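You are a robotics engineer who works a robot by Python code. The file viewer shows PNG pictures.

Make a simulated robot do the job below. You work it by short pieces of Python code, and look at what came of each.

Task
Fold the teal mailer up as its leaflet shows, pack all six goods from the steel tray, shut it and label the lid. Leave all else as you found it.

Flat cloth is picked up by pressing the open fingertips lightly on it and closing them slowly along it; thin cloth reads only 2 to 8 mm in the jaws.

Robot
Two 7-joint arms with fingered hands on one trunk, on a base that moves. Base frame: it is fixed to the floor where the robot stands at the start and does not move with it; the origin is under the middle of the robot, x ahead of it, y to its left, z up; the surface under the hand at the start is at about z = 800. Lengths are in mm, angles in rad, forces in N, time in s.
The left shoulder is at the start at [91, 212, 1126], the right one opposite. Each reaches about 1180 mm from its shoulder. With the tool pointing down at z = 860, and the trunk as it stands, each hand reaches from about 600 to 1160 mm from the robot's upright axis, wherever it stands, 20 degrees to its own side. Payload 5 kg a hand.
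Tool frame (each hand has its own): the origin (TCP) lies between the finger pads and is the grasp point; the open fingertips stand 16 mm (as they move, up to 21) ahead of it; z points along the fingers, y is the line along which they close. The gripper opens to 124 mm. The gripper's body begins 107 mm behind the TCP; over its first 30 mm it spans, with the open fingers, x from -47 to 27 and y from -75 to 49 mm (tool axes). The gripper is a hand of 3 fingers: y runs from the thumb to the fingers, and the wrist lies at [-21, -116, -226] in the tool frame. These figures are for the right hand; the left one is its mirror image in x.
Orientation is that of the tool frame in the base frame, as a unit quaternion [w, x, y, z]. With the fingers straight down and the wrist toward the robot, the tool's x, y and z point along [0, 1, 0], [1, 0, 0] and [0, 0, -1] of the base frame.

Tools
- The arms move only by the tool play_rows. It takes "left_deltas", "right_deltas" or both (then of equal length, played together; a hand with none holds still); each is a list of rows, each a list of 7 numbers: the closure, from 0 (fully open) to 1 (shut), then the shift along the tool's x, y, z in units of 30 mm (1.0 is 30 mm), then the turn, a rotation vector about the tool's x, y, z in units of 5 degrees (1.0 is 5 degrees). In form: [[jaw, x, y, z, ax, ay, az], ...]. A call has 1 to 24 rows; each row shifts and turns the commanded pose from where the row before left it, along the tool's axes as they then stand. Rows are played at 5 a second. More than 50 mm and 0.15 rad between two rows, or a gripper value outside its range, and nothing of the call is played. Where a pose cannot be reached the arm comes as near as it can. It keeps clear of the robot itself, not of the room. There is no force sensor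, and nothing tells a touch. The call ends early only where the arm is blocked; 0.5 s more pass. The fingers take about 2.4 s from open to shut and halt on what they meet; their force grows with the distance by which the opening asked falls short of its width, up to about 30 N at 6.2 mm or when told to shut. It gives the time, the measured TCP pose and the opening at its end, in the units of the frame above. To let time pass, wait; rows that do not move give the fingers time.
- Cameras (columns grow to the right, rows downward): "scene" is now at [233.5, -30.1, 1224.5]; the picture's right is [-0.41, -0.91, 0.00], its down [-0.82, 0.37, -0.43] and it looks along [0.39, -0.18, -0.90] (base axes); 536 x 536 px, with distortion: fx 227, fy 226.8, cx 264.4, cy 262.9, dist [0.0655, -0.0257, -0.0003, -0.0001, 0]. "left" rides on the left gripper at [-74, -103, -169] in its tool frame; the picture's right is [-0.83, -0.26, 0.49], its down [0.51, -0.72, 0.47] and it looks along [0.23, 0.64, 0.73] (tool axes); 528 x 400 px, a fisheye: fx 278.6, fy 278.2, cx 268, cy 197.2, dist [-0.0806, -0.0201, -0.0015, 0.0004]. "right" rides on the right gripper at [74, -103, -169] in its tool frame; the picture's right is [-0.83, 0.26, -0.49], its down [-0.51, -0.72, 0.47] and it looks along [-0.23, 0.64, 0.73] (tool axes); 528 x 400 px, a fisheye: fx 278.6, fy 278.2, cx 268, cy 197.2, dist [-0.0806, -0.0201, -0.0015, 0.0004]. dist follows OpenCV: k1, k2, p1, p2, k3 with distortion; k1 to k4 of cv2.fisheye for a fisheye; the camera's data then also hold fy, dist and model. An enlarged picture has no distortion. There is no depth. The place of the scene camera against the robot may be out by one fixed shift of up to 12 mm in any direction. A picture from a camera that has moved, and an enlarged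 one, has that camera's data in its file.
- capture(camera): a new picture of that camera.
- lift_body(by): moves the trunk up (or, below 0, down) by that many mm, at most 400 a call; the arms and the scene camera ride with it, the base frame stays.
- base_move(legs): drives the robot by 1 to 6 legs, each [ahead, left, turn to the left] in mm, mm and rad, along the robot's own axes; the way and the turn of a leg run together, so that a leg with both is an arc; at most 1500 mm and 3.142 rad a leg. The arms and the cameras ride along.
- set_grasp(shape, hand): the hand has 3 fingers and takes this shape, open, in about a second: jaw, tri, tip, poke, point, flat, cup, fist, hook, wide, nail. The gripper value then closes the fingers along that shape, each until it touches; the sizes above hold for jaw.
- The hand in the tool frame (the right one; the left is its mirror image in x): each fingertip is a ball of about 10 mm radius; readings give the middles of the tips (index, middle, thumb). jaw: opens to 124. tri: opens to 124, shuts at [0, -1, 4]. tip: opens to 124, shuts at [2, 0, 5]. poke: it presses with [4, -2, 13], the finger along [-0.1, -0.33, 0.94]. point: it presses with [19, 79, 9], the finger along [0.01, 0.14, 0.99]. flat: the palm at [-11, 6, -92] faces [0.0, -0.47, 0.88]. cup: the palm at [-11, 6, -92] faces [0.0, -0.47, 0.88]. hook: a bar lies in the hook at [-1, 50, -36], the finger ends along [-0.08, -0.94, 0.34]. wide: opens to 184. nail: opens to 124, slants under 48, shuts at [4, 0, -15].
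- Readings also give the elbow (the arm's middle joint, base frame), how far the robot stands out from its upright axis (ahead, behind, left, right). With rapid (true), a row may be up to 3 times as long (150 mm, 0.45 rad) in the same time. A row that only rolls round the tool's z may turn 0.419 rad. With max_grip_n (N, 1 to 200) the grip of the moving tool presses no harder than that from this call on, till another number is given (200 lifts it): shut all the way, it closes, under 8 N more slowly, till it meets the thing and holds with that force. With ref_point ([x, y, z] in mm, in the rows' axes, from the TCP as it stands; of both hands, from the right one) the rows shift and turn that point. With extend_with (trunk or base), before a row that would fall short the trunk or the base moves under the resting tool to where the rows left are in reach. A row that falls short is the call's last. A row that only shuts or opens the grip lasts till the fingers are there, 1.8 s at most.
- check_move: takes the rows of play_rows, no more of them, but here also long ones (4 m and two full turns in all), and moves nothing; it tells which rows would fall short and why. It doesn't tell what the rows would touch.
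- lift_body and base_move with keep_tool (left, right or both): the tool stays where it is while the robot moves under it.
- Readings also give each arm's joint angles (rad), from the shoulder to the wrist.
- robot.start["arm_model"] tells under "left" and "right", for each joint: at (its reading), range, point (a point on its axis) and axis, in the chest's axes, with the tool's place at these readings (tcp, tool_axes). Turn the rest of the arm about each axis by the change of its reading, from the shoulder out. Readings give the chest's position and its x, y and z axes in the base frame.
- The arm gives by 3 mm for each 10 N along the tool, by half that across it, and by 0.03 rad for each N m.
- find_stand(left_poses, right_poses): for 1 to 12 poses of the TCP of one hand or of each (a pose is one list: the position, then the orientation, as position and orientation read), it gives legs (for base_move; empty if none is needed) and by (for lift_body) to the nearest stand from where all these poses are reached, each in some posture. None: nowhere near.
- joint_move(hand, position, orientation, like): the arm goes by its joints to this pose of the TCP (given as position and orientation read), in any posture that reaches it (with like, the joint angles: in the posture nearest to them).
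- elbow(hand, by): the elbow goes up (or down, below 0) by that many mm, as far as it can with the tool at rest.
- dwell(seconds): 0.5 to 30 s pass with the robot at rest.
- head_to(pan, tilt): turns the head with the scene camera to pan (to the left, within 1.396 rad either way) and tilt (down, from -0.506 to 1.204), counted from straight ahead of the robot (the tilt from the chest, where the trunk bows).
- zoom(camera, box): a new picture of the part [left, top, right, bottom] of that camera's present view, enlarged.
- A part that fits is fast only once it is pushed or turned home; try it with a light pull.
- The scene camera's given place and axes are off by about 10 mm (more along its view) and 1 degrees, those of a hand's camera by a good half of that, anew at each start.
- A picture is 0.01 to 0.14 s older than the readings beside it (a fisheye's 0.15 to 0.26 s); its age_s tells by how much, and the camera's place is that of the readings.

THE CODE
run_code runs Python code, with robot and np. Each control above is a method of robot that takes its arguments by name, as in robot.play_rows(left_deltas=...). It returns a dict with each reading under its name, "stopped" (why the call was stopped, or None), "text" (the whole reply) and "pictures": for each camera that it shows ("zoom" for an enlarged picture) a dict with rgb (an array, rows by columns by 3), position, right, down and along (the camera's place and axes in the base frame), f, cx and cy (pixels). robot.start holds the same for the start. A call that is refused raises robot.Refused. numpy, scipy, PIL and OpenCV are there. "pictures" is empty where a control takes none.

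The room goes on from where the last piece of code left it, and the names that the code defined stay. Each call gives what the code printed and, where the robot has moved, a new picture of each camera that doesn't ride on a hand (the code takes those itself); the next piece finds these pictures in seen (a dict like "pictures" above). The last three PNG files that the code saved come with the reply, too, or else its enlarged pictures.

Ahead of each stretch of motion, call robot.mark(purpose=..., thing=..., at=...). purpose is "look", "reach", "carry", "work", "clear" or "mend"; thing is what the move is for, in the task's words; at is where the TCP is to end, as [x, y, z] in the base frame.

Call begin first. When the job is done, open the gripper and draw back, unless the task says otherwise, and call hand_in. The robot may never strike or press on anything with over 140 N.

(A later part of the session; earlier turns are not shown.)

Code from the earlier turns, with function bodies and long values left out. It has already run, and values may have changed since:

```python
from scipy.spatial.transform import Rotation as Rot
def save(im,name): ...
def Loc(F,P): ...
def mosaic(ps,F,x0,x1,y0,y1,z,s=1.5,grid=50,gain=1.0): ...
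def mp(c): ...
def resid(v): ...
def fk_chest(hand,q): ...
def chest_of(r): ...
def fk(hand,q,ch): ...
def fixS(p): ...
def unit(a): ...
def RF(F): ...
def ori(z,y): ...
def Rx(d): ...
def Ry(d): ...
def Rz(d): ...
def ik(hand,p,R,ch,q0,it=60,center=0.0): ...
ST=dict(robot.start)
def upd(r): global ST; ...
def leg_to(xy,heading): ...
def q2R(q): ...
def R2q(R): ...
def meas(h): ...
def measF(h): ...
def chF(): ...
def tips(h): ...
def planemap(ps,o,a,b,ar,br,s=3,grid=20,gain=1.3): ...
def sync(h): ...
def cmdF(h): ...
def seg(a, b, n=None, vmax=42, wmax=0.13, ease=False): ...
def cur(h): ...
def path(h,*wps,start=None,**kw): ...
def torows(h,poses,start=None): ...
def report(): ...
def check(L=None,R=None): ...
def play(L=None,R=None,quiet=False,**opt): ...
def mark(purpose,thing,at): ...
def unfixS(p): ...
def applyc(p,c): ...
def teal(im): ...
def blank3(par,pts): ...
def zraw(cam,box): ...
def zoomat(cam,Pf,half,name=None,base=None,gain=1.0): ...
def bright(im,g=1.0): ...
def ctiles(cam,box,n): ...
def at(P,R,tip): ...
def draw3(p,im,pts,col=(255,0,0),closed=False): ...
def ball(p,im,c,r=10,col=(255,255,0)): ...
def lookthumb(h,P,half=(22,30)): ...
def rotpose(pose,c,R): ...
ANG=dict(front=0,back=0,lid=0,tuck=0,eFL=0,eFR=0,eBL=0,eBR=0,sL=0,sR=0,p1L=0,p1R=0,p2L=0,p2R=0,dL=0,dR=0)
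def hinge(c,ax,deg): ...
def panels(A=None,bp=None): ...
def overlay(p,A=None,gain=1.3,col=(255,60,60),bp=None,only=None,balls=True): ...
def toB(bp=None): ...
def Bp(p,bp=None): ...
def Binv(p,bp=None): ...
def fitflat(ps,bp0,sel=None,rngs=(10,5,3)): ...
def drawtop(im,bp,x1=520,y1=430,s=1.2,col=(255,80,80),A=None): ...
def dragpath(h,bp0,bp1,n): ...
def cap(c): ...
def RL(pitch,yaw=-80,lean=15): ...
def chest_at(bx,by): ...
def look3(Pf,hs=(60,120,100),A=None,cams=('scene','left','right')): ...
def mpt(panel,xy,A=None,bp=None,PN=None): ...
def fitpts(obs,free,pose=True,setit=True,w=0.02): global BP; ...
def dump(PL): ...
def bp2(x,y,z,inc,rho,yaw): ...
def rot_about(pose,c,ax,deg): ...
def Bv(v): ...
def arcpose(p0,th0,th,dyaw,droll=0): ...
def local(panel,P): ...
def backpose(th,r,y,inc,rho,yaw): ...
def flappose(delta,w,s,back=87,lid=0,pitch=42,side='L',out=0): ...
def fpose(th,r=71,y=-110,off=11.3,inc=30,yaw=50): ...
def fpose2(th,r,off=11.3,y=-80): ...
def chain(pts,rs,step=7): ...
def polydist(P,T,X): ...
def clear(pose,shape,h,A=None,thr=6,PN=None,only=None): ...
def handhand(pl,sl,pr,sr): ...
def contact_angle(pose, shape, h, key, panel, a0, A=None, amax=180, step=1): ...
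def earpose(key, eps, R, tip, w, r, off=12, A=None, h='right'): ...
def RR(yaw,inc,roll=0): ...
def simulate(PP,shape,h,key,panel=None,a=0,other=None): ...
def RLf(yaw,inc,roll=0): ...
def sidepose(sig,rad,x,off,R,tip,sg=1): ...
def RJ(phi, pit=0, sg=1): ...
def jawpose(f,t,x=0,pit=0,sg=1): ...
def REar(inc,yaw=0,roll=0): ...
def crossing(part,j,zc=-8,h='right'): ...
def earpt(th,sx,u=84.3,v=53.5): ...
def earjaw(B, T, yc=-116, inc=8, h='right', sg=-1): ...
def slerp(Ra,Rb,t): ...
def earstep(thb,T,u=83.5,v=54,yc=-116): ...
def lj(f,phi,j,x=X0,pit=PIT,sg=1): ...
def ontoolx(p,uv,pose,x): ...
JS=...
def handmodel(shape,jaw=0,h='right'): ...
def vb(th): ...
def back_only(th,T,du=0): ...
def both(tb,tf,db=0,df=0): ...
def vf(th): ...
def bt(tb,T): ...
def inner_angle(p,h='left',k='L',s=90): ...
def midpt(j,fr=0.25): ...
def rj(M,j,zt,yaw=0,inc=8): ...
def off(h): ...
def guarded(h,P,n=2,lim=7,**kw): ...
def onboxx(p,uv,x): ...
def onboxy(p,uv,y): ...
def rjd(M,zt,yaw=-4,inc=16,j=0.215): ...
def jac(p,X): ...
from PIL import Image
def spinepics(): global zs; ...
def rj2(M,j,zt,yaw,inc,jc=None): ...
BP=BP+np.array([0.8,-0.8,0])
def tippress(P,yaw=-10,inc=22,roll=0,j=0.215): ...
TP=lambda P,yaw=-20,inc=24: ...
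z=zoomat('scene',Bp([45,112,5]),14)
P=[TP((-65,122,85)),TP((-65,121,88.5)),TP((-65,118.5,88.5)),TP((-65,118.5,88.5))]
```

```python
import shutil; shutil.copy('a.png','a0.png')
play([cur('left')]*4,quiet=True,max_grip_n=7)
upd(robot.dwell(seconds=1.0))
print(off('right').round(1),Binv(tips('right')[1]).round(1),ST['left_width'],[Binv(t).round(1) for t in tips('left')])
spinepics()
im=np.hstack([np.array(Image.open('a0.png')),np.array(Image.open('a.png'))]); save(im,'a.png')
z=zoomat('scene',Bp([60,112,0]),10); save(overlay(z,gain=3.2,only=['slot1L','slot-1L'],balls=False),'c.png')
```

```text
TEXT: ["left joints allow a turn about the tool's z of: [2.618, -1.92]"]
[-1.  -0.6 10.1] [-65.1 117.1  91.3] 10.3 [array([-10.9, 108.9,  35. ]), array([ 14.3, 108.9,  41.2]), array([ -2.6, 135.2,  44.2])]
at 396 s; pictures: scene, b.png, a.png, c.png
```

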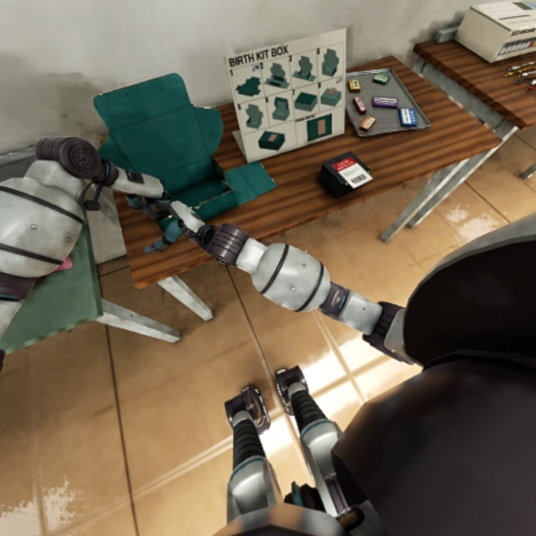

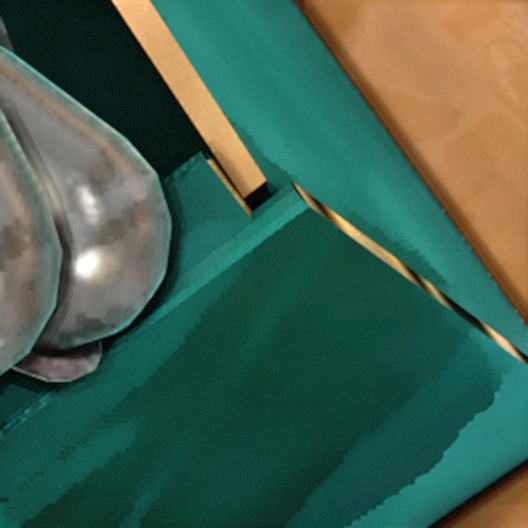

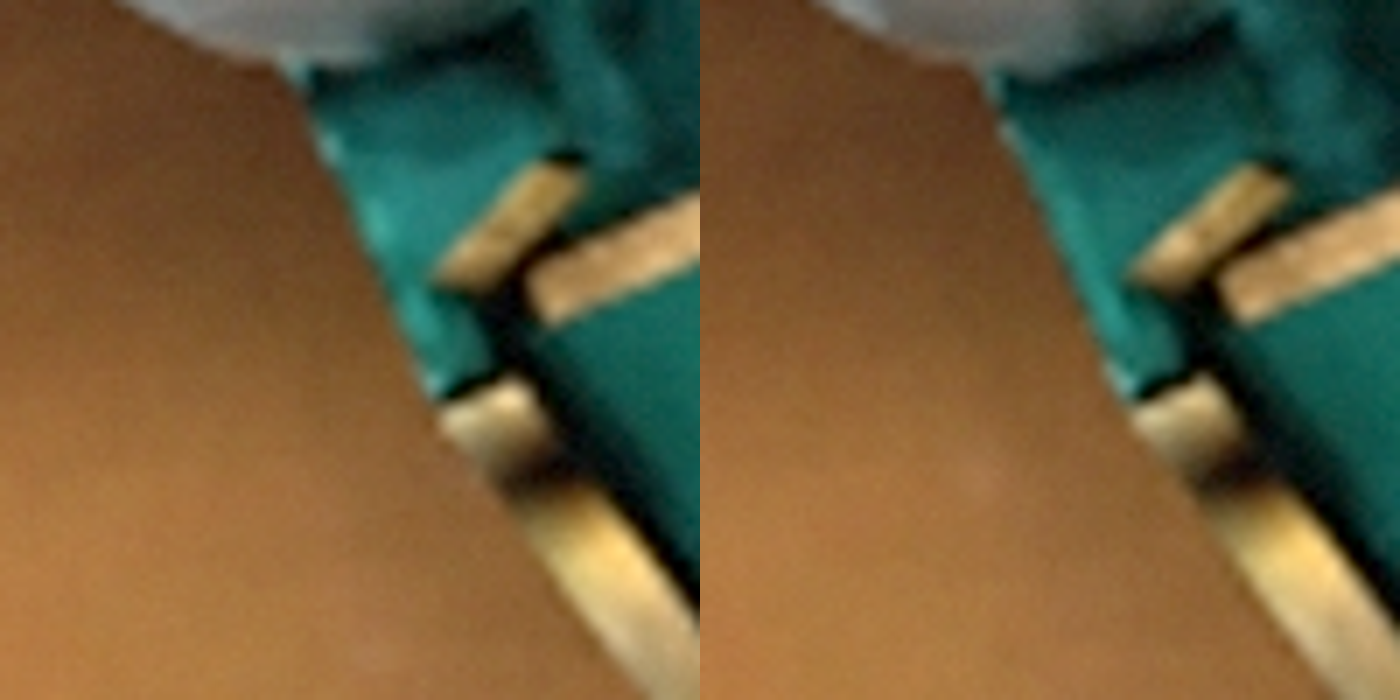

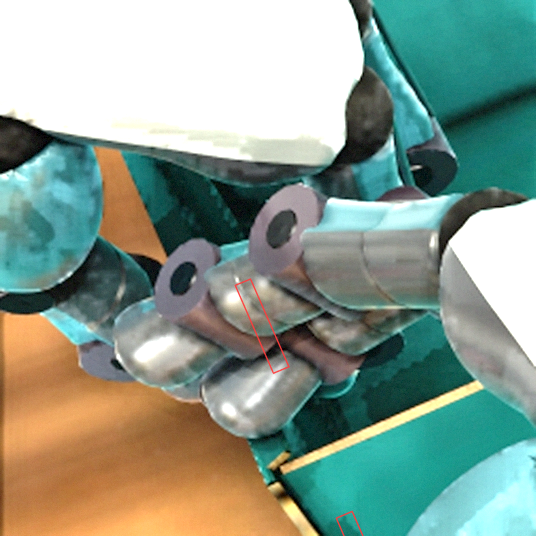

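```python
zs=[zoomat('scene',Bp([30,-110,60]),36),zoomat('left',Bp([75,125,80]),36),zoomat('left',Bp([0,122,45]),110)]
for z,n in zip(zs,'abc'): save(overlay(z,gain=2.2,only=['base','back','front','lid'],balls=False,A={'front':92}),n+'.png')
```

```text
at 396 s; pictures: a.png, b.png, c.png
```

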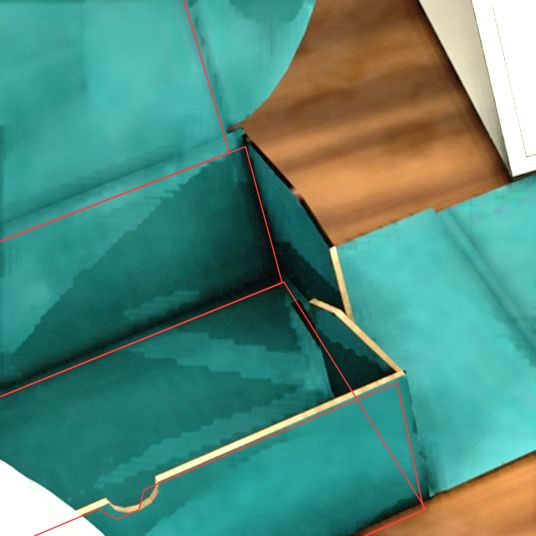

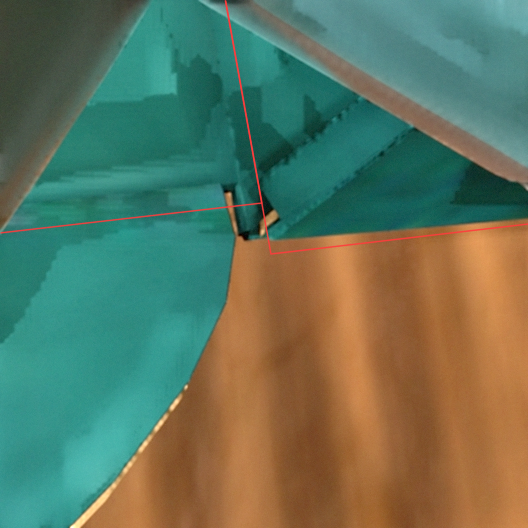

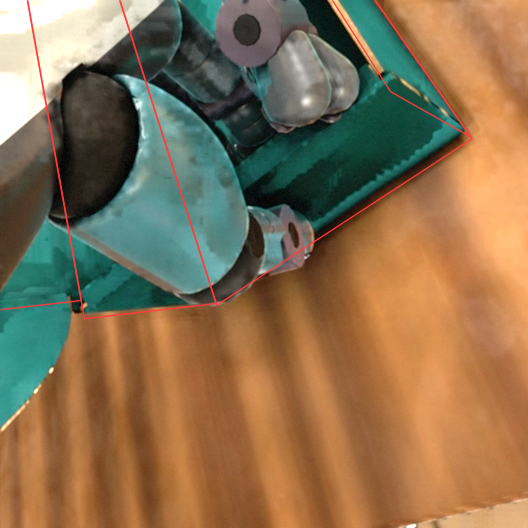

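```python
shutil.copy('a.png','tmp.png')
play([cur('left')]*4,quiet=True,max_grip_n=2)
for i in range(2):
    upd(robot.dwell(seconds=0.8))
    print(off('right').round(1),Binv(tips('right')[1]).round(1),ST['left_width'],[Binv(t).round(1) for t in tips('left')],off('left').round(1))
spinepics()
```

```text
TEXT: ["left joints allow a turn about the tool's z of: [2.618, -1.92]"]
[-0.8  0.7 10.1] [-64.8 118.4  91.2] 8.7 [array([-10.9, 108.8,  35.3]), array([ 12.6, 109.8,  40.2]), array([ -2.7, 136.2,  45.2])] [-0.9  0.9  0.3]
[-0.9  0.8 10. ] [-64.4 118.1  91.9] 8.7 [array([-10.9, 108.8,  35.3]), array([ 12.6, 109.8,  40.2]), array([ -2.7, 136.2,  45.2])] [-0.9  0.9  0.3]
at 398 s; pictures: scene, a.png, b.png, c.png
```

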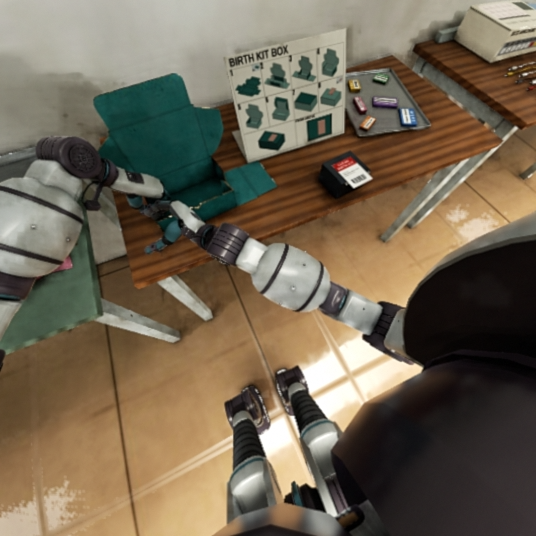

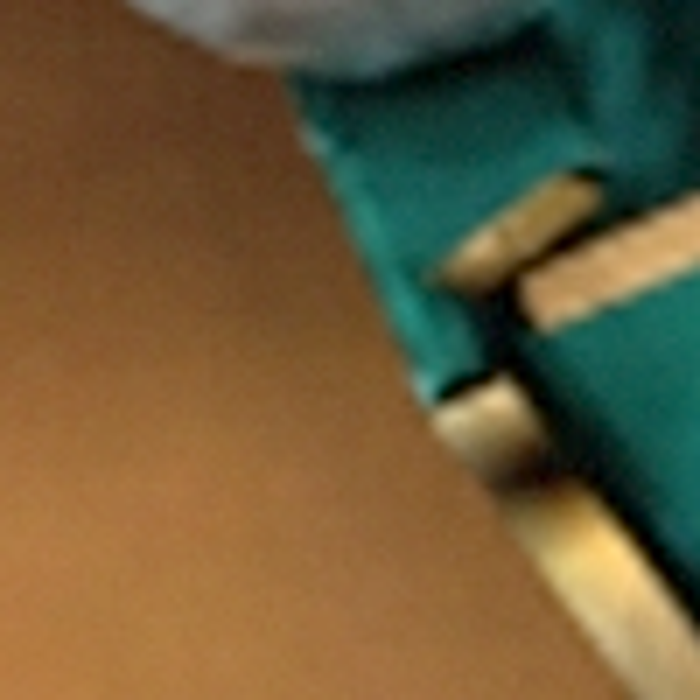

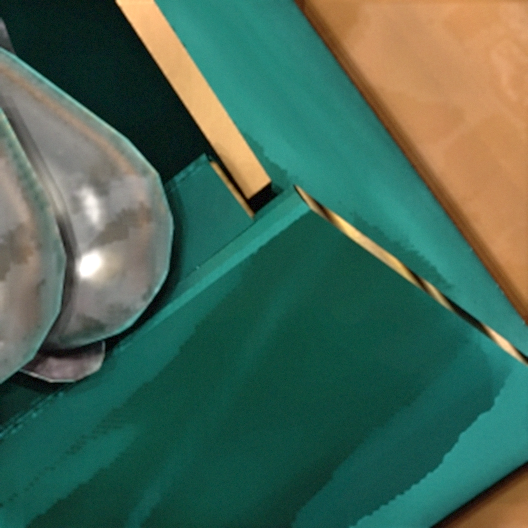

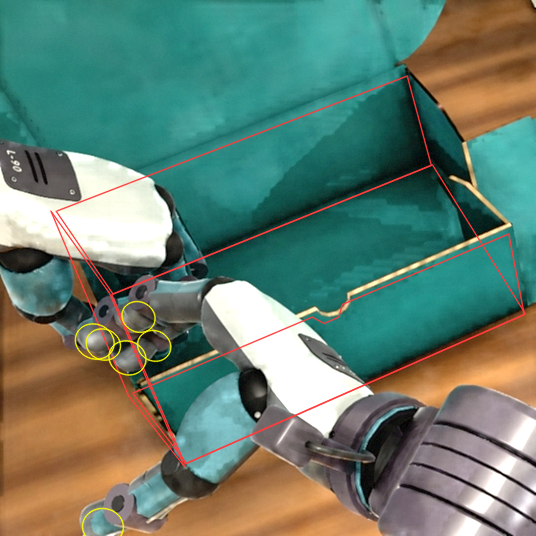

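```python
P=[TP((-65,118.5,z)) for z in (85,92,102)]
mark('clear','top of the left side wall',P[-1][0])
play(R=P,quiet=True)
upd(robot.dwell(seconds=0.8))
print(off('right').round(1),ST['left_width'],[Binv(t).round(1) for t in tips('left')],off('left').round(1))
spinepics()
```

```text
TEXT: ["right joints allow a turn about the tool's z of: [2.094, -5.585]"]
[-1.1 -0.8  2.1] 8.1 [array([ -8.6, 106.6,  35.9]), array([ 14.9, 107.7,  40.8]), array([  0.6, 134.7,  44. ])] [ 1.6 -1.1  0.9]
at 400 s; pictures: scene, a.png, b.png, c.png
```

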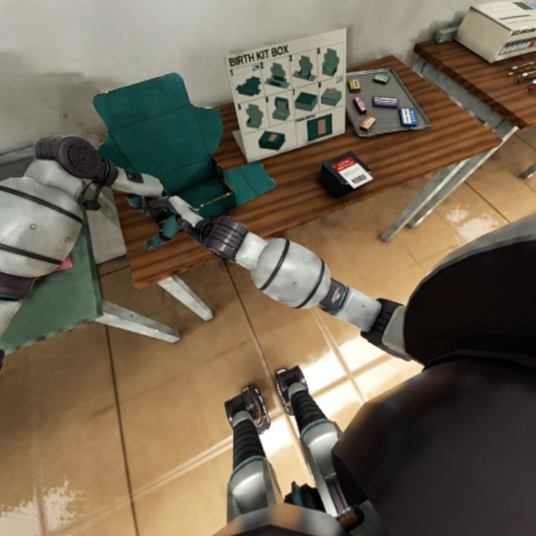

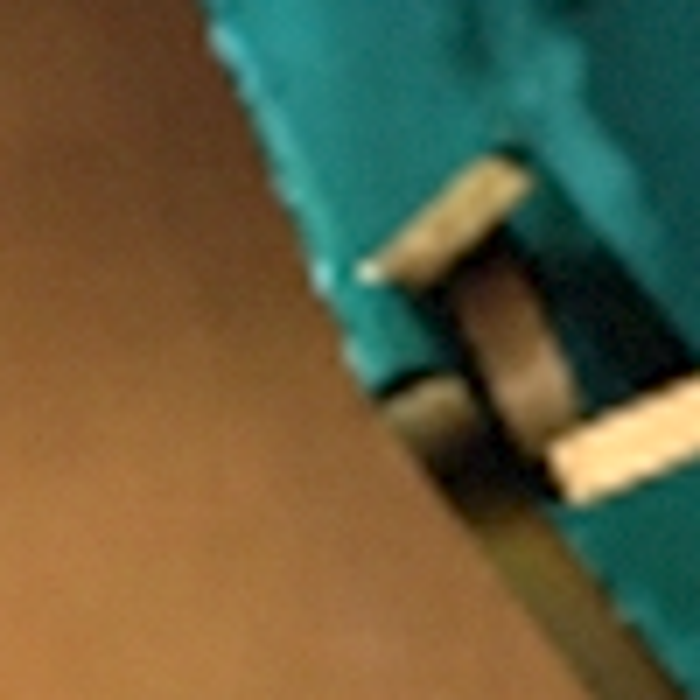

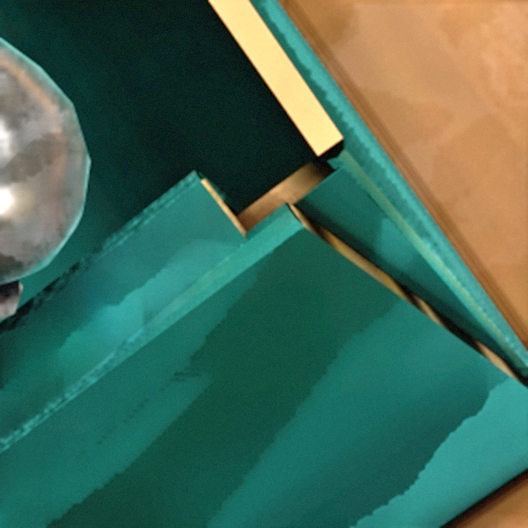

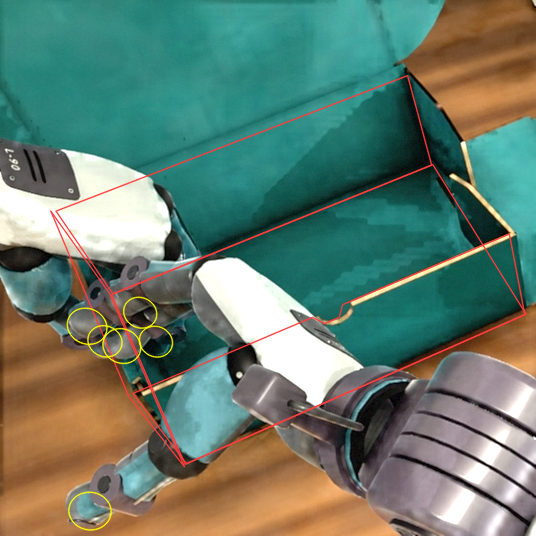

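```python
a=zs[2]; b=zoomat('left',Bp([0,122,45]),110)
save(overlay(b,gain=2,only=['base','front','back']),'a.png')
z=zoomat('scene',Bp([-20,-110,50]),36); save(overlay(z,gain=2,only=['base','front','back','eFR','eBR'],A={'front':85,'back':87}),'b.png')
pl_,Rl_,_=cur('left'); ch=chF()
rel_p=Binv(pl_); rel_R=Rz(BP[2]).T@Rl_
def leftfor(bp): return (np.array([bp[0],bp[1],0])+Rz(bp[2])@rel_p,Rz(bp[2])@rel_R,1.0)
for bp in ((-95,40,-27),(-110,40,-22),(-125,40,-17)):
    p,R,_=leftfor(bp); q,e,m,P=ik('left',p,R,ch,ST['left_joint angles'],center=0.1); print(bp,p.round(0),q.round(2),round(e,1),round(m,2),P[3].round(0))
```

```text
(-95, 40, -27) [-41. 150.  45.] [ 1.16  0.67 -1.07  1.66  1.42 -1.33 -1.31] 0.0 0.68 [-344.  529.  283.]
(-110, 40, -22) [-66. 154.  45.] [ 1.1   0.71 -1.04  1.75  1.37 -1.3  -1.19] 0.0 0.7 [-365.  544.  276.]
(-125, 40, -17) [-91. 158.  45.] [ 1.05  0.75 -1.01  1.84  1.31 -1.28 -1.07] 0.0 0.67 [-386.  558.  269.]
at 400 s; pictures: a.png, b.png
```

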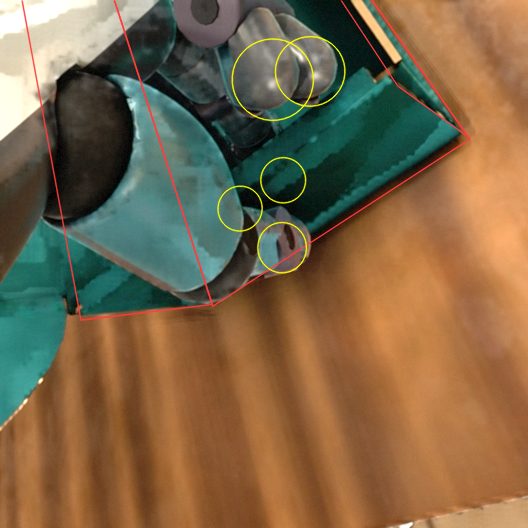

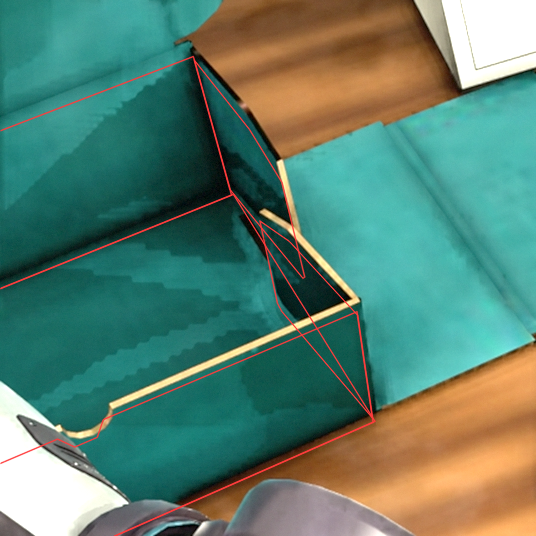

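```python
BP=np.array([29.8,33.2,5.2]); ANG.update(front=85,back=87,p1L=76,p2L=104,eFL=90,eBL=90,eFR=100,eBR=85)
BP0=BP.copy(); rel_p=Binv(pl_); rel_R=Rz(BP[2]).T@Rl_
pr_,Rr_,jr_=cur('right'); rr_p=Binv(pr_); rr_R=Rz(BP[2]).T@Rr_
BP1=np.array([-100,40,-27.]); BP=BP1.copy()
def rjw(f,phi,j,x=-5,pit=10): return lj(f,phi,j,x,pit,-1)
def midback(j):  # point on the back of the middle phalanx, tool frame (right)
    a,b,c=[np.array(x,float) for x in JS['mid']]; J=a*2*(j-.5)*(j-1)-b*4*j*(j-1)+c*2*j*(j-.5)
    d=unit(J[2]-J[1]); n=np.array([0,-d[2],d[1]]); return J[1]+d*20+n*11.5
def edgepose(sig,phi,x=8,pit=10,dz=0,j=0.5):
    t=np.radians(sig); R=RJ(phi,pit,-1); P=Bp([x,-(127+167*np.cos(t)),167*np.sin(t)-1+dz]); return (P-R@midback(j),R,j)
print(midback(.5))
seq=[('earhover',rjw((92,105),20,.5,-32)),('ear in',rjw((92,62),20,.5,-32)),('ear out',rjw((133,62),20,.5,-32))]
seq+=[('edge%d'%s,edgepose(s,ph,pit=pt,dz=dz)) for s,ph,pt,dz in ((0,72,20,-15),(0,72,20,0),(15,66,18,0),(30,60,15,0),(45,53,12,0),(60,47,10,0),(75,43,10,0))]
seq+=[('f130',rjw((130,133),40,.5)),('f62',rjw((62,77),17,.5)),('pinch',jawpose((110.5,35),(139,39),-5,10,-1))]
for q0 in ([0.38,0.32,-0.64,2.06,0.11,-0.69,1.52],):
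    q=np.array(q0)
    for n,p in seq:
        q,e,m,P=ik('right',p[0],p[1],ch,q,center=0.1,it=80)
        s=int(n[4:]) if n.startswith('edge') else (90 if n in('f130','f62','pinch') else 0)
        print(n,p[0].round(0),q.round(2),round(e,1),round(m,2),P[3].round(0),P[5].round(0),clear(p,'jaw','right',{'sR':s},thr=9) if n not in('f62','pinch') else '')
```

```text
[-15.    74.12 -23.51]
earhover [-190.  -63.   98.] [ 1.02  1.17 -1.3   2.28  0.59 -0.41  0.27] 0.0 0.23 [-506. -595.  371.] [-291. -221.  270.] {}
ear in [-190.  -63.   55.] [ 0.89  1.13 -1.24  2.22  0.56 -0.38  0.21] 0.0 0.3 [-515. -586.  340.] [-291. -221.  227.] {'mid-eFR': 8.5}
ear out [-208. -100.   55.] [ 0.83  1.22 -1.2   2.24  0.62 -0.31  0.15] 0.0 0.27 [-546. -605.  366.] [-309. -257.  227.] {'idx-eFR': 0.9, 'mid-eFR': 1.4}
edge0 [-230. -220.  -95.] [ 0.15  0.83 -0.69  1.38  0.3   1.18  0.21] 0.0 0.83 [-678. -505.  188.] [-392. -412. -137.] {}
edge0 [-230. -220.  -80.] [ 0.13  0.85 -0.65  1.43  0.29  1.15  0.21] 0.0 0.86 [-685. -511.  195.] [-392. -412. -122.] {'mid-inR': -0.9}
edge15 [-232. -222.  -36.] [ 0.07  0.98 -0.62  1.62  0.32  0.98  0.21] 0.0 0.89 [-691. -552.  245.] [-390. -422.  -52.] {'mid-inR': -1.2}
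edge30 [-230. -214.    5.] [ 0.07  1.11 -0.61  1.78  0.35  0.82  0.23] 0.0 0.73 [-681. -585.  295.] [-378. -421.   16.] {'mid-inR': -1.3}
edge45 [-224. -199.   42.] [ 0.11  1.22 -0.63  1.93  0.37  0.63  0.28] 0.0 0.59 [-662. -608.  341.] [-360. -409.   85.] {'mid-inR': -1.4}
edge60 [-212. -175.   72.] [ 0.22  1.28 -0.68  2.04  0.34  0.44  0.37] 0.0 0.48 [-642. -618.  365.] [-339. -384.  141.] {'idx-inR': 7.2, 'mid-inR': -1.5}
edge75 [-196. -143.   91.] [ 0.35  1.27 -0.76  2.11  0.27  0.27  0.46] 0.0 0.4 [-621. -616.  363.] [-321. -348.  177.] {'idx-inR': 1.9, 'mid-inR': -5.8}
f130 [-181. -105.  112.] [ 0.56  1.24 -0.91  2.17  0.2   0.1   0.57] 0.0 0.34 [-588. -611.  359.] [-303. -305.  211.] {'idx-inR': -9.4, 'mid-inR': -9.8}
f62 [-152.  -49.   72.] [ 1.23  1.08 -1.52  2.18  0.57 -0.42  0.34] 0.0 0.34 [-450. -573.  377.] [-249. -198.  254.] 
pinch [-162.  -67.   44.] [ 1.25  0.94 -1.44  2.15  0.83 -0.97  0.13] 0.0 0.37 [-399. -532.  350.] [-216. -134.  284.]
at 400 s; pictures: none, as the robot has not moved
```

```python
def tobox(p): return (Binv(p[0]),Rz(BP[2]).T@p[1],p[2])
def frombox(p,bp): return (np.array([bp[0],bp[1],0])+Rz(bp[2])@p[0],Rz(bp[2])@p[1],p[2])
BP=BP0.copy()
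w=[tobox(cur('right')),tobox(TP((-68,45,114),-18,24)),tobox(rjw((92,112),20,.5,-32))]
Rrel=seg(w[0],w[1],2)+seg(w[1],w[2],vmax=20,wmax=0.085)
N=len(Rrel); print(N)
bps=[BP0+(BP1-BP0)*(lambda t:t*t*(3-2*t))(np.clip((i+1-2)/(N-2),0,1)) for i in range(N)]
RP=[frombox(p,b) for p,b in zip(Rrel,bps)]
LP=[frombox((rel_p+[0,0,0.7],rel_R,1.0),b) for b in bps]
pl=(measF('left')[0],measF('left')[1],0.95)
for p,l,b in zip(RP,LP,bps):
    BP=b; print(p[0].round(0),clear(p,'jaw','right',thr=10),round(handhand((l[0],l[1],.95),'jaw',p,'jaw')))
BP=BP0.copy()
for h,P in (('left',LP),('right',RP)):
    rows=np.array(torows(h,P)[0]); print(h,(np.linalg.norm(rows[:,1:4],axis=1)*30).max(),np.radians(np.linalg.norm(rows[:,4:7],axis=1)*5).max())
check(LP,RP)
```

```text
26
[-100.  123.  125.] {} 9
[-98.  85. 131.] {} 17
[-94.  77. 130.] {} 16
[-91.  71. 128.] {} 17
[-90.  65. 127.] {} 19
[-89.  59. 126.] {} 21
[-89.  53. 125.] {} 24
[-91.  48. 124.] {} 28
[-93.  43. 123.] {} 31
[-97.  38. 122.] {} 35
[-101.   33.  121.] {} 39
[-106.   28.  120.] {} 44
[-112.   22.  119.] {} 48
[-118.   17.  118.] {} 53
[-125.   12.  116.] {} 57
[-132.    6.  115.] {'th-front': 3.3} 63
[-140.    0.  114.] {'th-front': -2.7} 68
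[-148.   -5.  113.] {'th-front': -5.3} 74
[-155.  -12.  112.] {'th-front': -2.2, 'th-eFR': 5.9} 80
[-163.  -18.  111.] {'th-front': 4.2, 'th-eFR': -2.1} 84
[-169.  -25.  110.] {'th-eFR': -3.9} 89
[-176.  -31.  109.] {'th-eFR': 3.9} 95
[-181.  -39.  108.] {} 100
[-186.  -46.  107.] {} 106
[-189.  -54.  106.] {} 112
[-190.  -63.  105.] {} 119
left 3.8931725669912516 0.03504344390194978
right 38.87645530616069 0.08121524437555269
every row is in reach
left fingertips at the last pose, as now bent (base frame): [[550.0, 93.0, 838.0], [567.0, 76.0, 843.0], [575.0, 107.0, 846.0]]
right fingertips at the last pose, as now bent (base frame): [[400.0, -20.0, 921.0], [417.0, -38.0, 925.0], [330.0, -107.0, 883.0]]
at 400 s; pictures: scene
```

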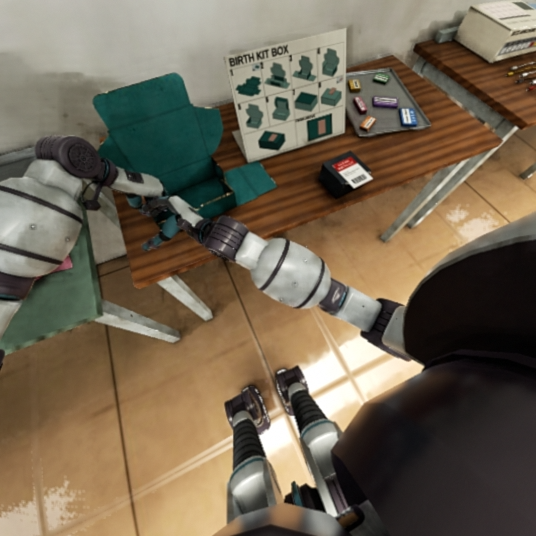

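```python
S2=seg(w[1],w[2],17)
S2=[(p[0]+[0,0,30*np.sin(np.pi*((i+1)/17)**1.3)],p[1],p[2]) for i,p in enumerate(S2)]
Rrel=seg(w[0],w[1],2)+S2; N=len(Rrel)
bps=[BP0+(BP1-BP0)*(lambda t:t*t*(3-2*t))(np.clip((i+1-2)/(N-2),0,1)) for i in range(N)]
RP=[frombox(p,b) for p,b in zip(Rrel,bps)]
LP=[frombox((rel_p+[0,0,0.7],rel_R,1.0),b) for b in bps]
worst=99
for p,l,b in zip(RP,LP,bps):
    BP=b; c=clear(p,'jaw','right',thr=14); hh=handhand((l[0],l[1],.95),'jaw',p,'jaw'); worst=min([worst,hh]+list(c.values()))
    if c: print(c)
BP=BP0.copy(); print(worst)
if worst>7 and 'every' in check(LP,RP):
    mark('carry','mailer, so its right flap overhangs the table edge',LP[-1][0])
    play(LP,RP,max_grip_n=25)
    BP=BP1.copy()
    zs=[zoomat('scene',Bp([0,-40,40]),85),zoomat('left',Bp([0,100,45]),130),zoomat('right',Bp([0,-60,30]),170)]
    for z,n in zip(zs,'abc'): save(overlay(z,gain=1.6),n+'.png')
```

```text
8.585170240975678
every row is in reach
left fingertips at the last pose, as now bent (base frame): [[550.0, 93.0, 838.0], [567.0, 77.0, 842.0], [575.0, 107.0, 846.0]]
right fingertips at the last pose, as now bent (base frame): [[400.0, -20.0, 921.0], [417.0, -38.0, 925.0], [330.0, -107.0, 883.0]]
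TEXT: ["left joints allow a turn about the tool's z of: [2.443, -3.491]", "right joints allow a turn about the tool's z of: [2.793, -0.349]"]
t 404.3
left at [-46.25 148.39  45.75] off [ 0.06 -1.85  0.03] rot off [-0.22 -0.11  0.35] w 7.8 q [ 1.02  0.61 -0.87  1.68  1.31 -1.46 -1.34] elb [-365.  509.  235.]
   tips [[-59.3, 140.9, 36.3], [-37.5, 130.8, 43.3], [-43.1, 157.6, 45.9]]
right at [-191.21  -63.95  106.15] off [-1.4  -0.84  1.61] rot off [ 0.24 -0.16 -0.16] w 61.4 q [ 1.12  1.19 -1.4   2.29  0.53 -0.4   0.36] elb [-498. -600.  390.]
   tips [[-178.9, -25.5, 114.1], [-160.0, -36.4, 118.8], [-207.8, -98.7, 89.0]]
at 404 s; pictures: scene, a.png, b.png, c.png
```

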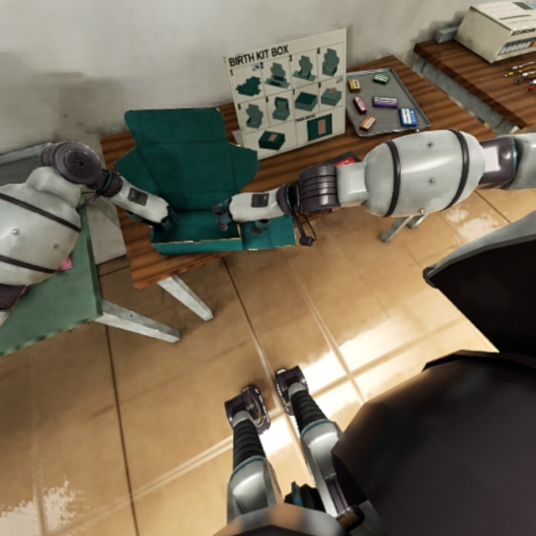

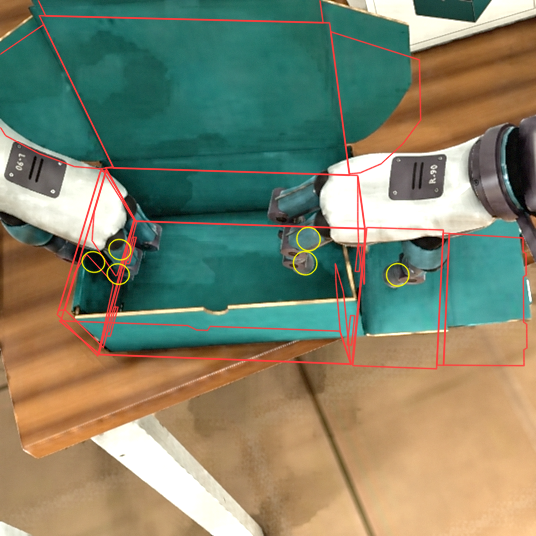

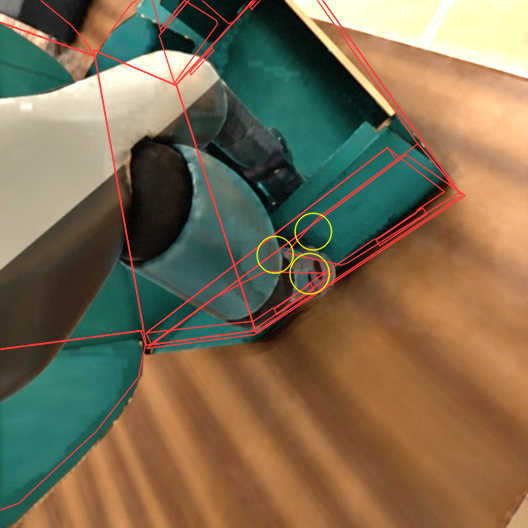

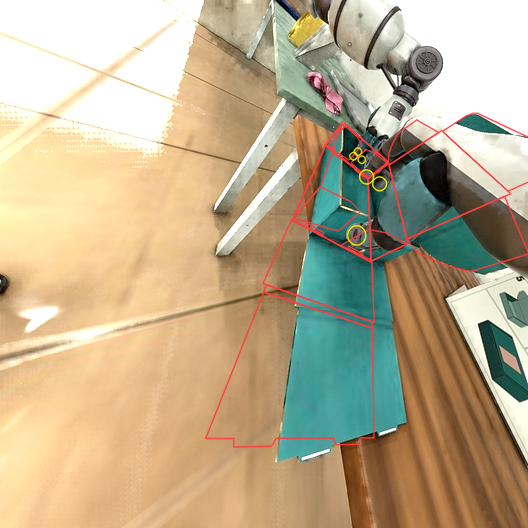

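```python
zs=[zoomat('scene',Bp([0,-60,40]),85),zoomat('left',Bp([0,100,45]),130),zoomat('right',Bp([0,118,10]),26)]
for z,n in zip(zs,'abc'): save(bright(z['rgb'],2.0 if n!='c' else 3),n+'.png')
zr=zoomat('right',Bp([0,-200,0]),150)
```

```text
at 404 s; pictures: a.png, b.png, c.png
```

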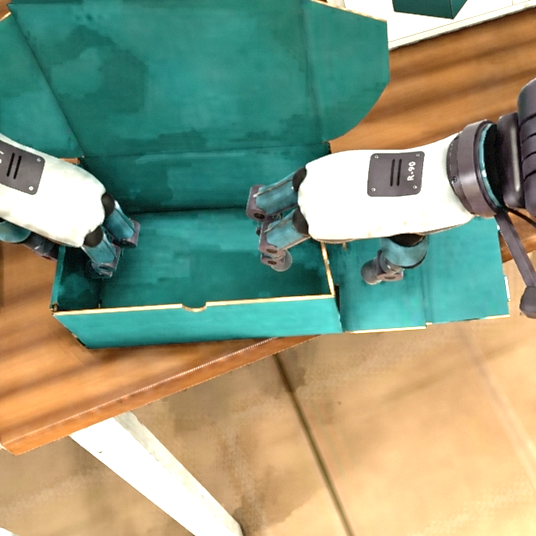

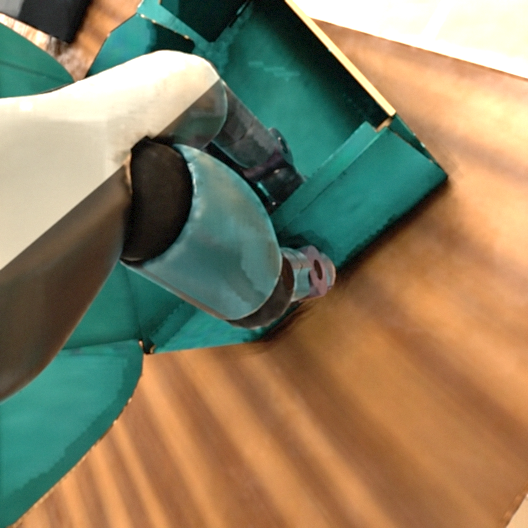

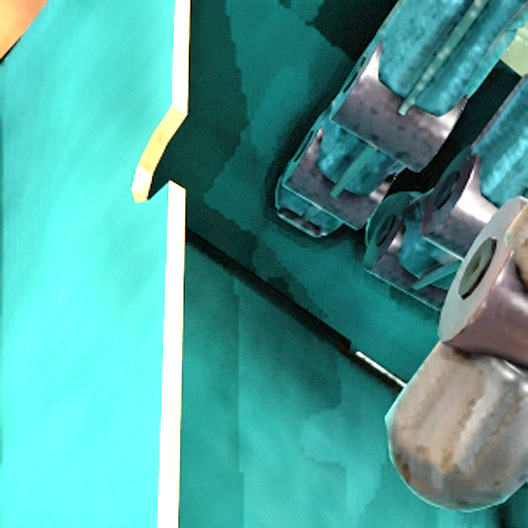

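```python
a,b,c=zs
save(overlay(zr,gain=1.3,only=['none']),'b.png')
obs=[(a,'front',(-162.3,125),(55,314)),(a,'front',(-162.3,-125),(333,296)),(a,'base',(-81,126),(88,349)),(a,'base',(-81,-126),(342,332)),(a,'sR',(-82.6,-209.4),(425,327)),(a,'inR',(-75.6,-294.7),(509,316)),(b,'base',(-81,126),(447,176)),(b,'front',(-162.3,125),(393,113)),(b,'base',(81,126),(258,340)),(a,'lid',(161.5,-117),(328,142))]
fitpts(obs,['front','back'],w=0.05)
save(overlay(a,gain=1.6),'a.png'); save(overlay(zr,gain=1.3),'b.png')
z=zoomat('right',Bp([35,120,3]),9); save(overlay(z,gain=3,only=['slot1L'],balls=False),'c.png')
print([Binv(t).round(1) for t in tips('left')])
```

```text
pose [-86.78  30.97 -20.15] {'front': 85.6, 'back': 83.3} res [2.3 1.  1.8 1.4 2.  1.3 1.5 2.7 1.  7.4]
[array([-12.1, 112.6,  36.3]), array([ 11.8, 110.7,  43.3]), array([ -2.6, 133.9,  45.9])]
at 404 s; pictures: a.png, b.png, c.png
```

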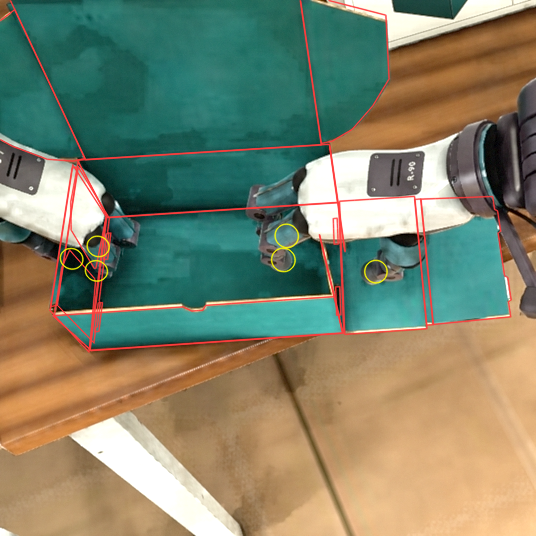

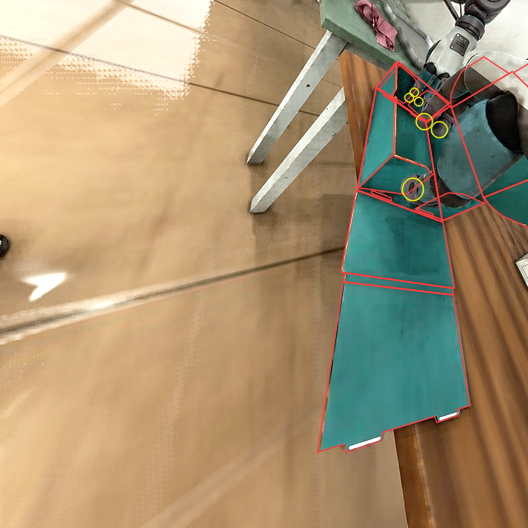

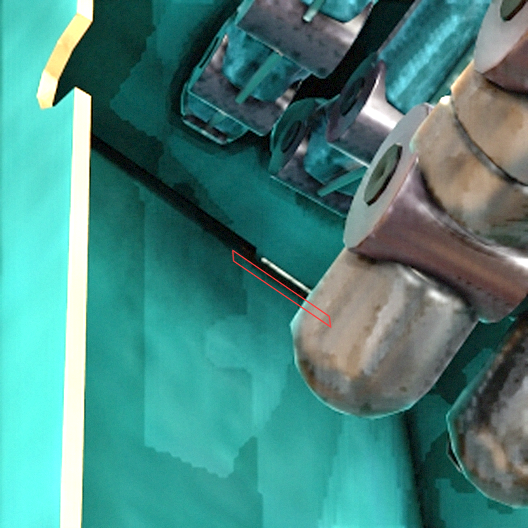

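```python
pc,Rc,_=cur('left'); piv=Bp([-2,124,0])
def turnabout(p,ang,sh=np.zeros(3)): return (piv+Rz(ang)@(p[0]-piv)+sh,Rz(ang)@p[1],p[2])
LP=[turnabout((pc,Rc,1.0),-9*f,np.array([-6*f,0,0])) for f in (.2,.5,.8,1)]
o=piv+Rz(-9)@(np.array([BP[0],BP[1],0])-piv)+[-6,0,0]; BP=np.array([o[0],o[1],BP[2]-9]); print(BP)
RP=path('right',rjw((92,108),20,.5,-32)+(4,))
mark('carry','mailer, so its right flap overhangs the table edge',LP[-1][0])
play(LP,RP,max_grip_n=25)
zs=[zoomat('scene',Bp([0,-60,40]),85),zoomat('left',Bp([0,100,45]),130),zoomat('right',Bp([0,-200,0]),150)]
for z,n in zip(zs,'abc'): save(overlay(z,gain=1.6),n+'.png')
```

```text
[-110.6    38.8   -29.15]
TEXT: ["left joints allow a turn about the tool's z of: [2.618, -3.665]", "right joints allow a turn about the tool's z of: [2.793, -0.349]"]
t 405.7
left at [-50.38 149.68  45.55] off [ 1.59 -0.6  -0.17] rot off [-0.4   0.05  0.28] w 7.7 q [ 1.04  0.6  -0.89  1.66  1.36 -1.51 -1.49] elb [-359.  502.  242.]
   tips [[-64.5, 144.3, 36.1], [-45.1, 130.9, 41.5], [-45.8, 158.3, 45.6]]
right at [-205.23  -61.3   100.55] off [-1.01 -0.44  0.01] rot off [0.07 0.08 0.21] w 61.4 q [ 1.04  1.19 -1.35  2.33  0.43 -0.45  0.44] elb [-505. -599.  380.]
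   tips [[-191.7, -23.2, 108.3], [-173.1, -34.7, 113.0], [-223.0, -95.6, 83.5]]
at 406 s; pictures: scene, a.png, b.png, c.png
```

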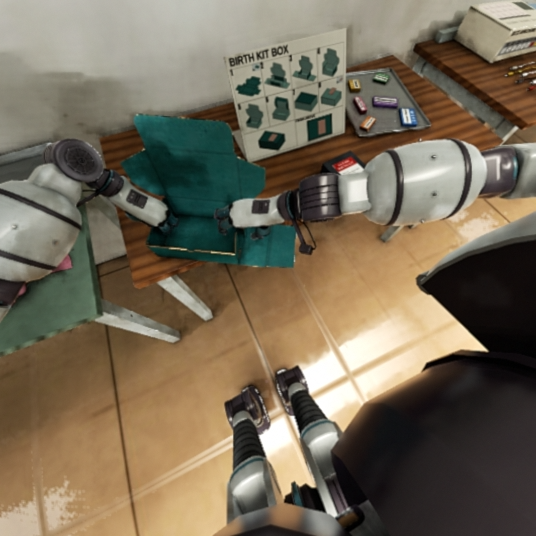

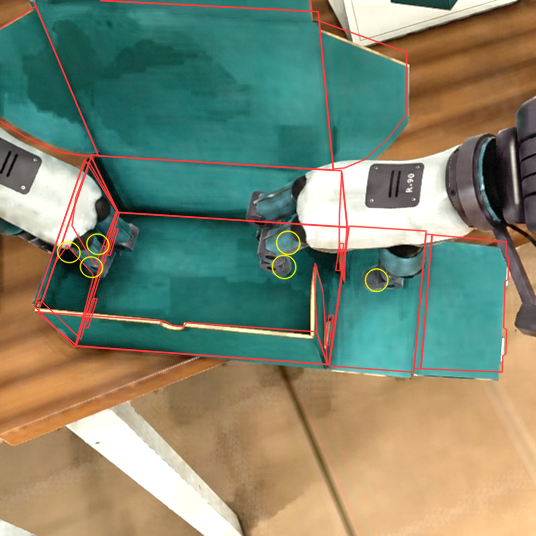

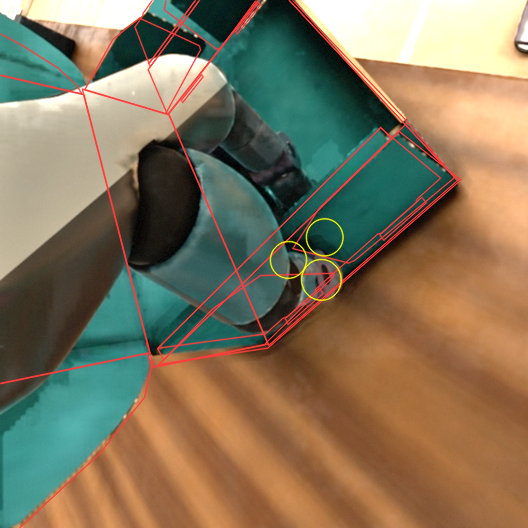

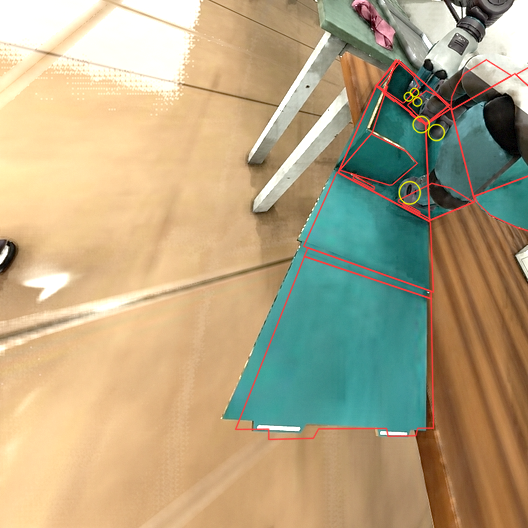

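```python
a,b,c=zs
obs=[(a,'front',(-162.3,125),(37,310)),(a,'front',(-162.3,-125),(313,335)),(a,'base',(-81,126),(77,345)),(a,'base',(-81,-126),(327,367)),(a,'sR',(-82.6,-209.4),(412,376)),(a,'inR',(-75.6,-294.7),(498,379)),(b,'base',(-81,126),(457,182)),(b,'base',(81,126),(268,346)),(c,'inR',(-75.6,-294.7),(222,418)),(c,'inR',(75.6,-294.7),(427,429)),(c,'base',(-81,-126),(336,171))]
ANG['back']=85
fitpts(obs,['front'],w=0.05)
E1=path('right',rjw((94,82),20,.5,-32)+(1,),rjw((98,61),20,.5,-32)+(1,),rjw((116,60),20,.5,-32)+(1,),rjw((134,60),20,.5,-32)+(1,),rjw((130,62),20,.5,-32)+(1,),rjw((122,84),22,.5,-32)+(1,),rjw((126,108),27,.5,-32)+(1,))
st=edgepose(0,72,pit=20,dz=-14)
E2=path('right',rjw((215,108),42,.5,-28,13),rjw((325,62),58,.5,-20,17),rjw((335,-20),68,.5,-12,20),(st[0]+Bv([0,-45,-8]),st[1],.5),st,start=E1[-1])
for p in E1+E2: print(Binv(p[0]).round(0),clear(p,'jaw','right',thr=10))
check(R=E1+E2)
```

```text
pose [-111.81   39.28  -30.18] {'front': 85.7} res [1.6 0.9 2.  0.7 0.6 2.5 0.4 2.  2.9 1.  1.8]
[ -33. -135.   75.] {}
[ -33. -139.   54.] {'idx-eFR': 8.3, 'mid-eFR': 2.8}
[ -33. -157.   53.] {'idx-eFR': -9.4, 'mid-eFR': -9.9}
[ -33. -175.   53.] {'idx-eFR': 1.6, 'mid-eFR': 0.6}
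[ -33. -171.   55.] {'idx-eFR': -2.1, 'mid-eFR': -1.2}
[ -33. -162.   75.] {'idx-eFR': -3.6, 'mid-eFR': 7.2}
[ -33. -165.   96.] {}
[ -32. -194.   92.] {}
[ -31. -222.   89.] {}
[ -30. -250.   86.] {}
[ -27. -284.   68.] {}
[ -25. -318.   49.] {}
[ -22. -352.   31.] {}
[ -19. -354.    2.] {}
[ -17. -355.  -27.] {}
[ -14. -356.  -55.] {}
[  -6. -346.  -79.] {}
[   2. -336. -102.] {}
[   2. -314.  -98.] {}
[   2. -291.  -94.] {}
every row is in reach
right fingertips at the last pose, as now bent (base frame): [[270.0, -174.0, 746.0], [279.0, -195.0, 748.0], [253.0, -199.0, 668.0]]
at 406 s; pictures: scene
```

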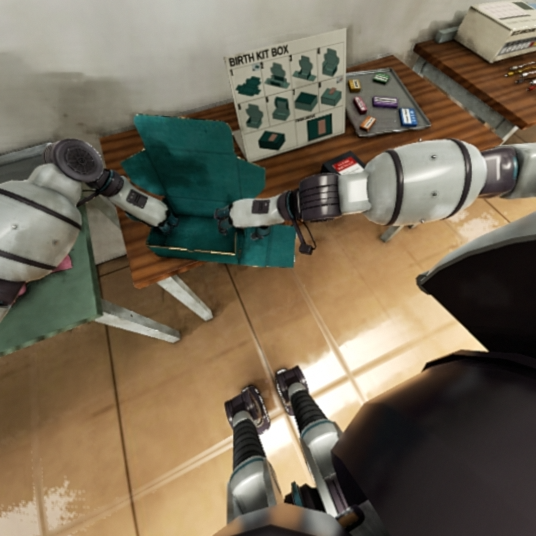

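```python
E1=path('right',rjw((94,82),20,.5,-32)+(1,),rjw((99,61),20,.5,-32)+(1,),rjw((117,60),20,.5,-32)+(1,),rjw((134,60),20,.5,-32)+(1,),rjw((135,62),20,.5,-32)+(1,),rjw((135,85),22,.5,-32)+(1,),rjw((142,106),27,.5,-32)+(1,))
E2=path('right',rjw((215,108),42,.5,-28,13),rjw((325,62),58,.5,-20,17),rjw((335,-20),68,.5,-12,20),(st[0]+Bv([0,-45,-8]),st[1],.5),st,start=E1[-1])
mark('work','straighten front-right ear',E1[4][0]); play(R=E1,quiet=True)
mark('reach','right side flap',st[0]); play(R=E2)
ANG['eFR']=90
zs=[zoomat('scene',Bp([0,-120,40]),85),zoomat('left',Bp([0,-120,45]),70),zoomat('right',Bp([0,-260,0]),150)]
for z,n in zip(zs,'abc'): save(overlay(z,gain=1.6),n+'.png')
```

```text
TEXT: ["right joints allow a turn about the tool's z of: [2.443, -0.175]"]
TEXT: ["right joints allow a turn about the tool's z of: [2.443, -3.491]"]
t 411.6
left at [-50.34 149.9   45.45] off [ 1.63 -0.38 -0.27] rot off [-0.4   0.05  0.28] w 7.8 q [ 1.04  0.6  -0.89  1.66  1.36 -1.51 -1.49] elb [-359.  503.  242.]
   tips [[-64.4, 144.5, 36.0], [-45.1, 131.1, 41.4], [-43.7, 158.0, 45.2]]
right at [-258.38 -212.65  -94.95] off [-1.96  0.62 -1.05] rot off [-0.2   0.13 -0.17] w 61.7 q [-0.1   0.5  -0.11  1.45 -0.25  1.13  0.54] elb [-786. -393.  127.]
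   tips [[-253.1, -193.0, -59.2], [-239.3, -210.3, -56.0], [-262.5, -222.7, -135.7]]
at 412 s; pictures: scene, a.png, b.png, c.png
```

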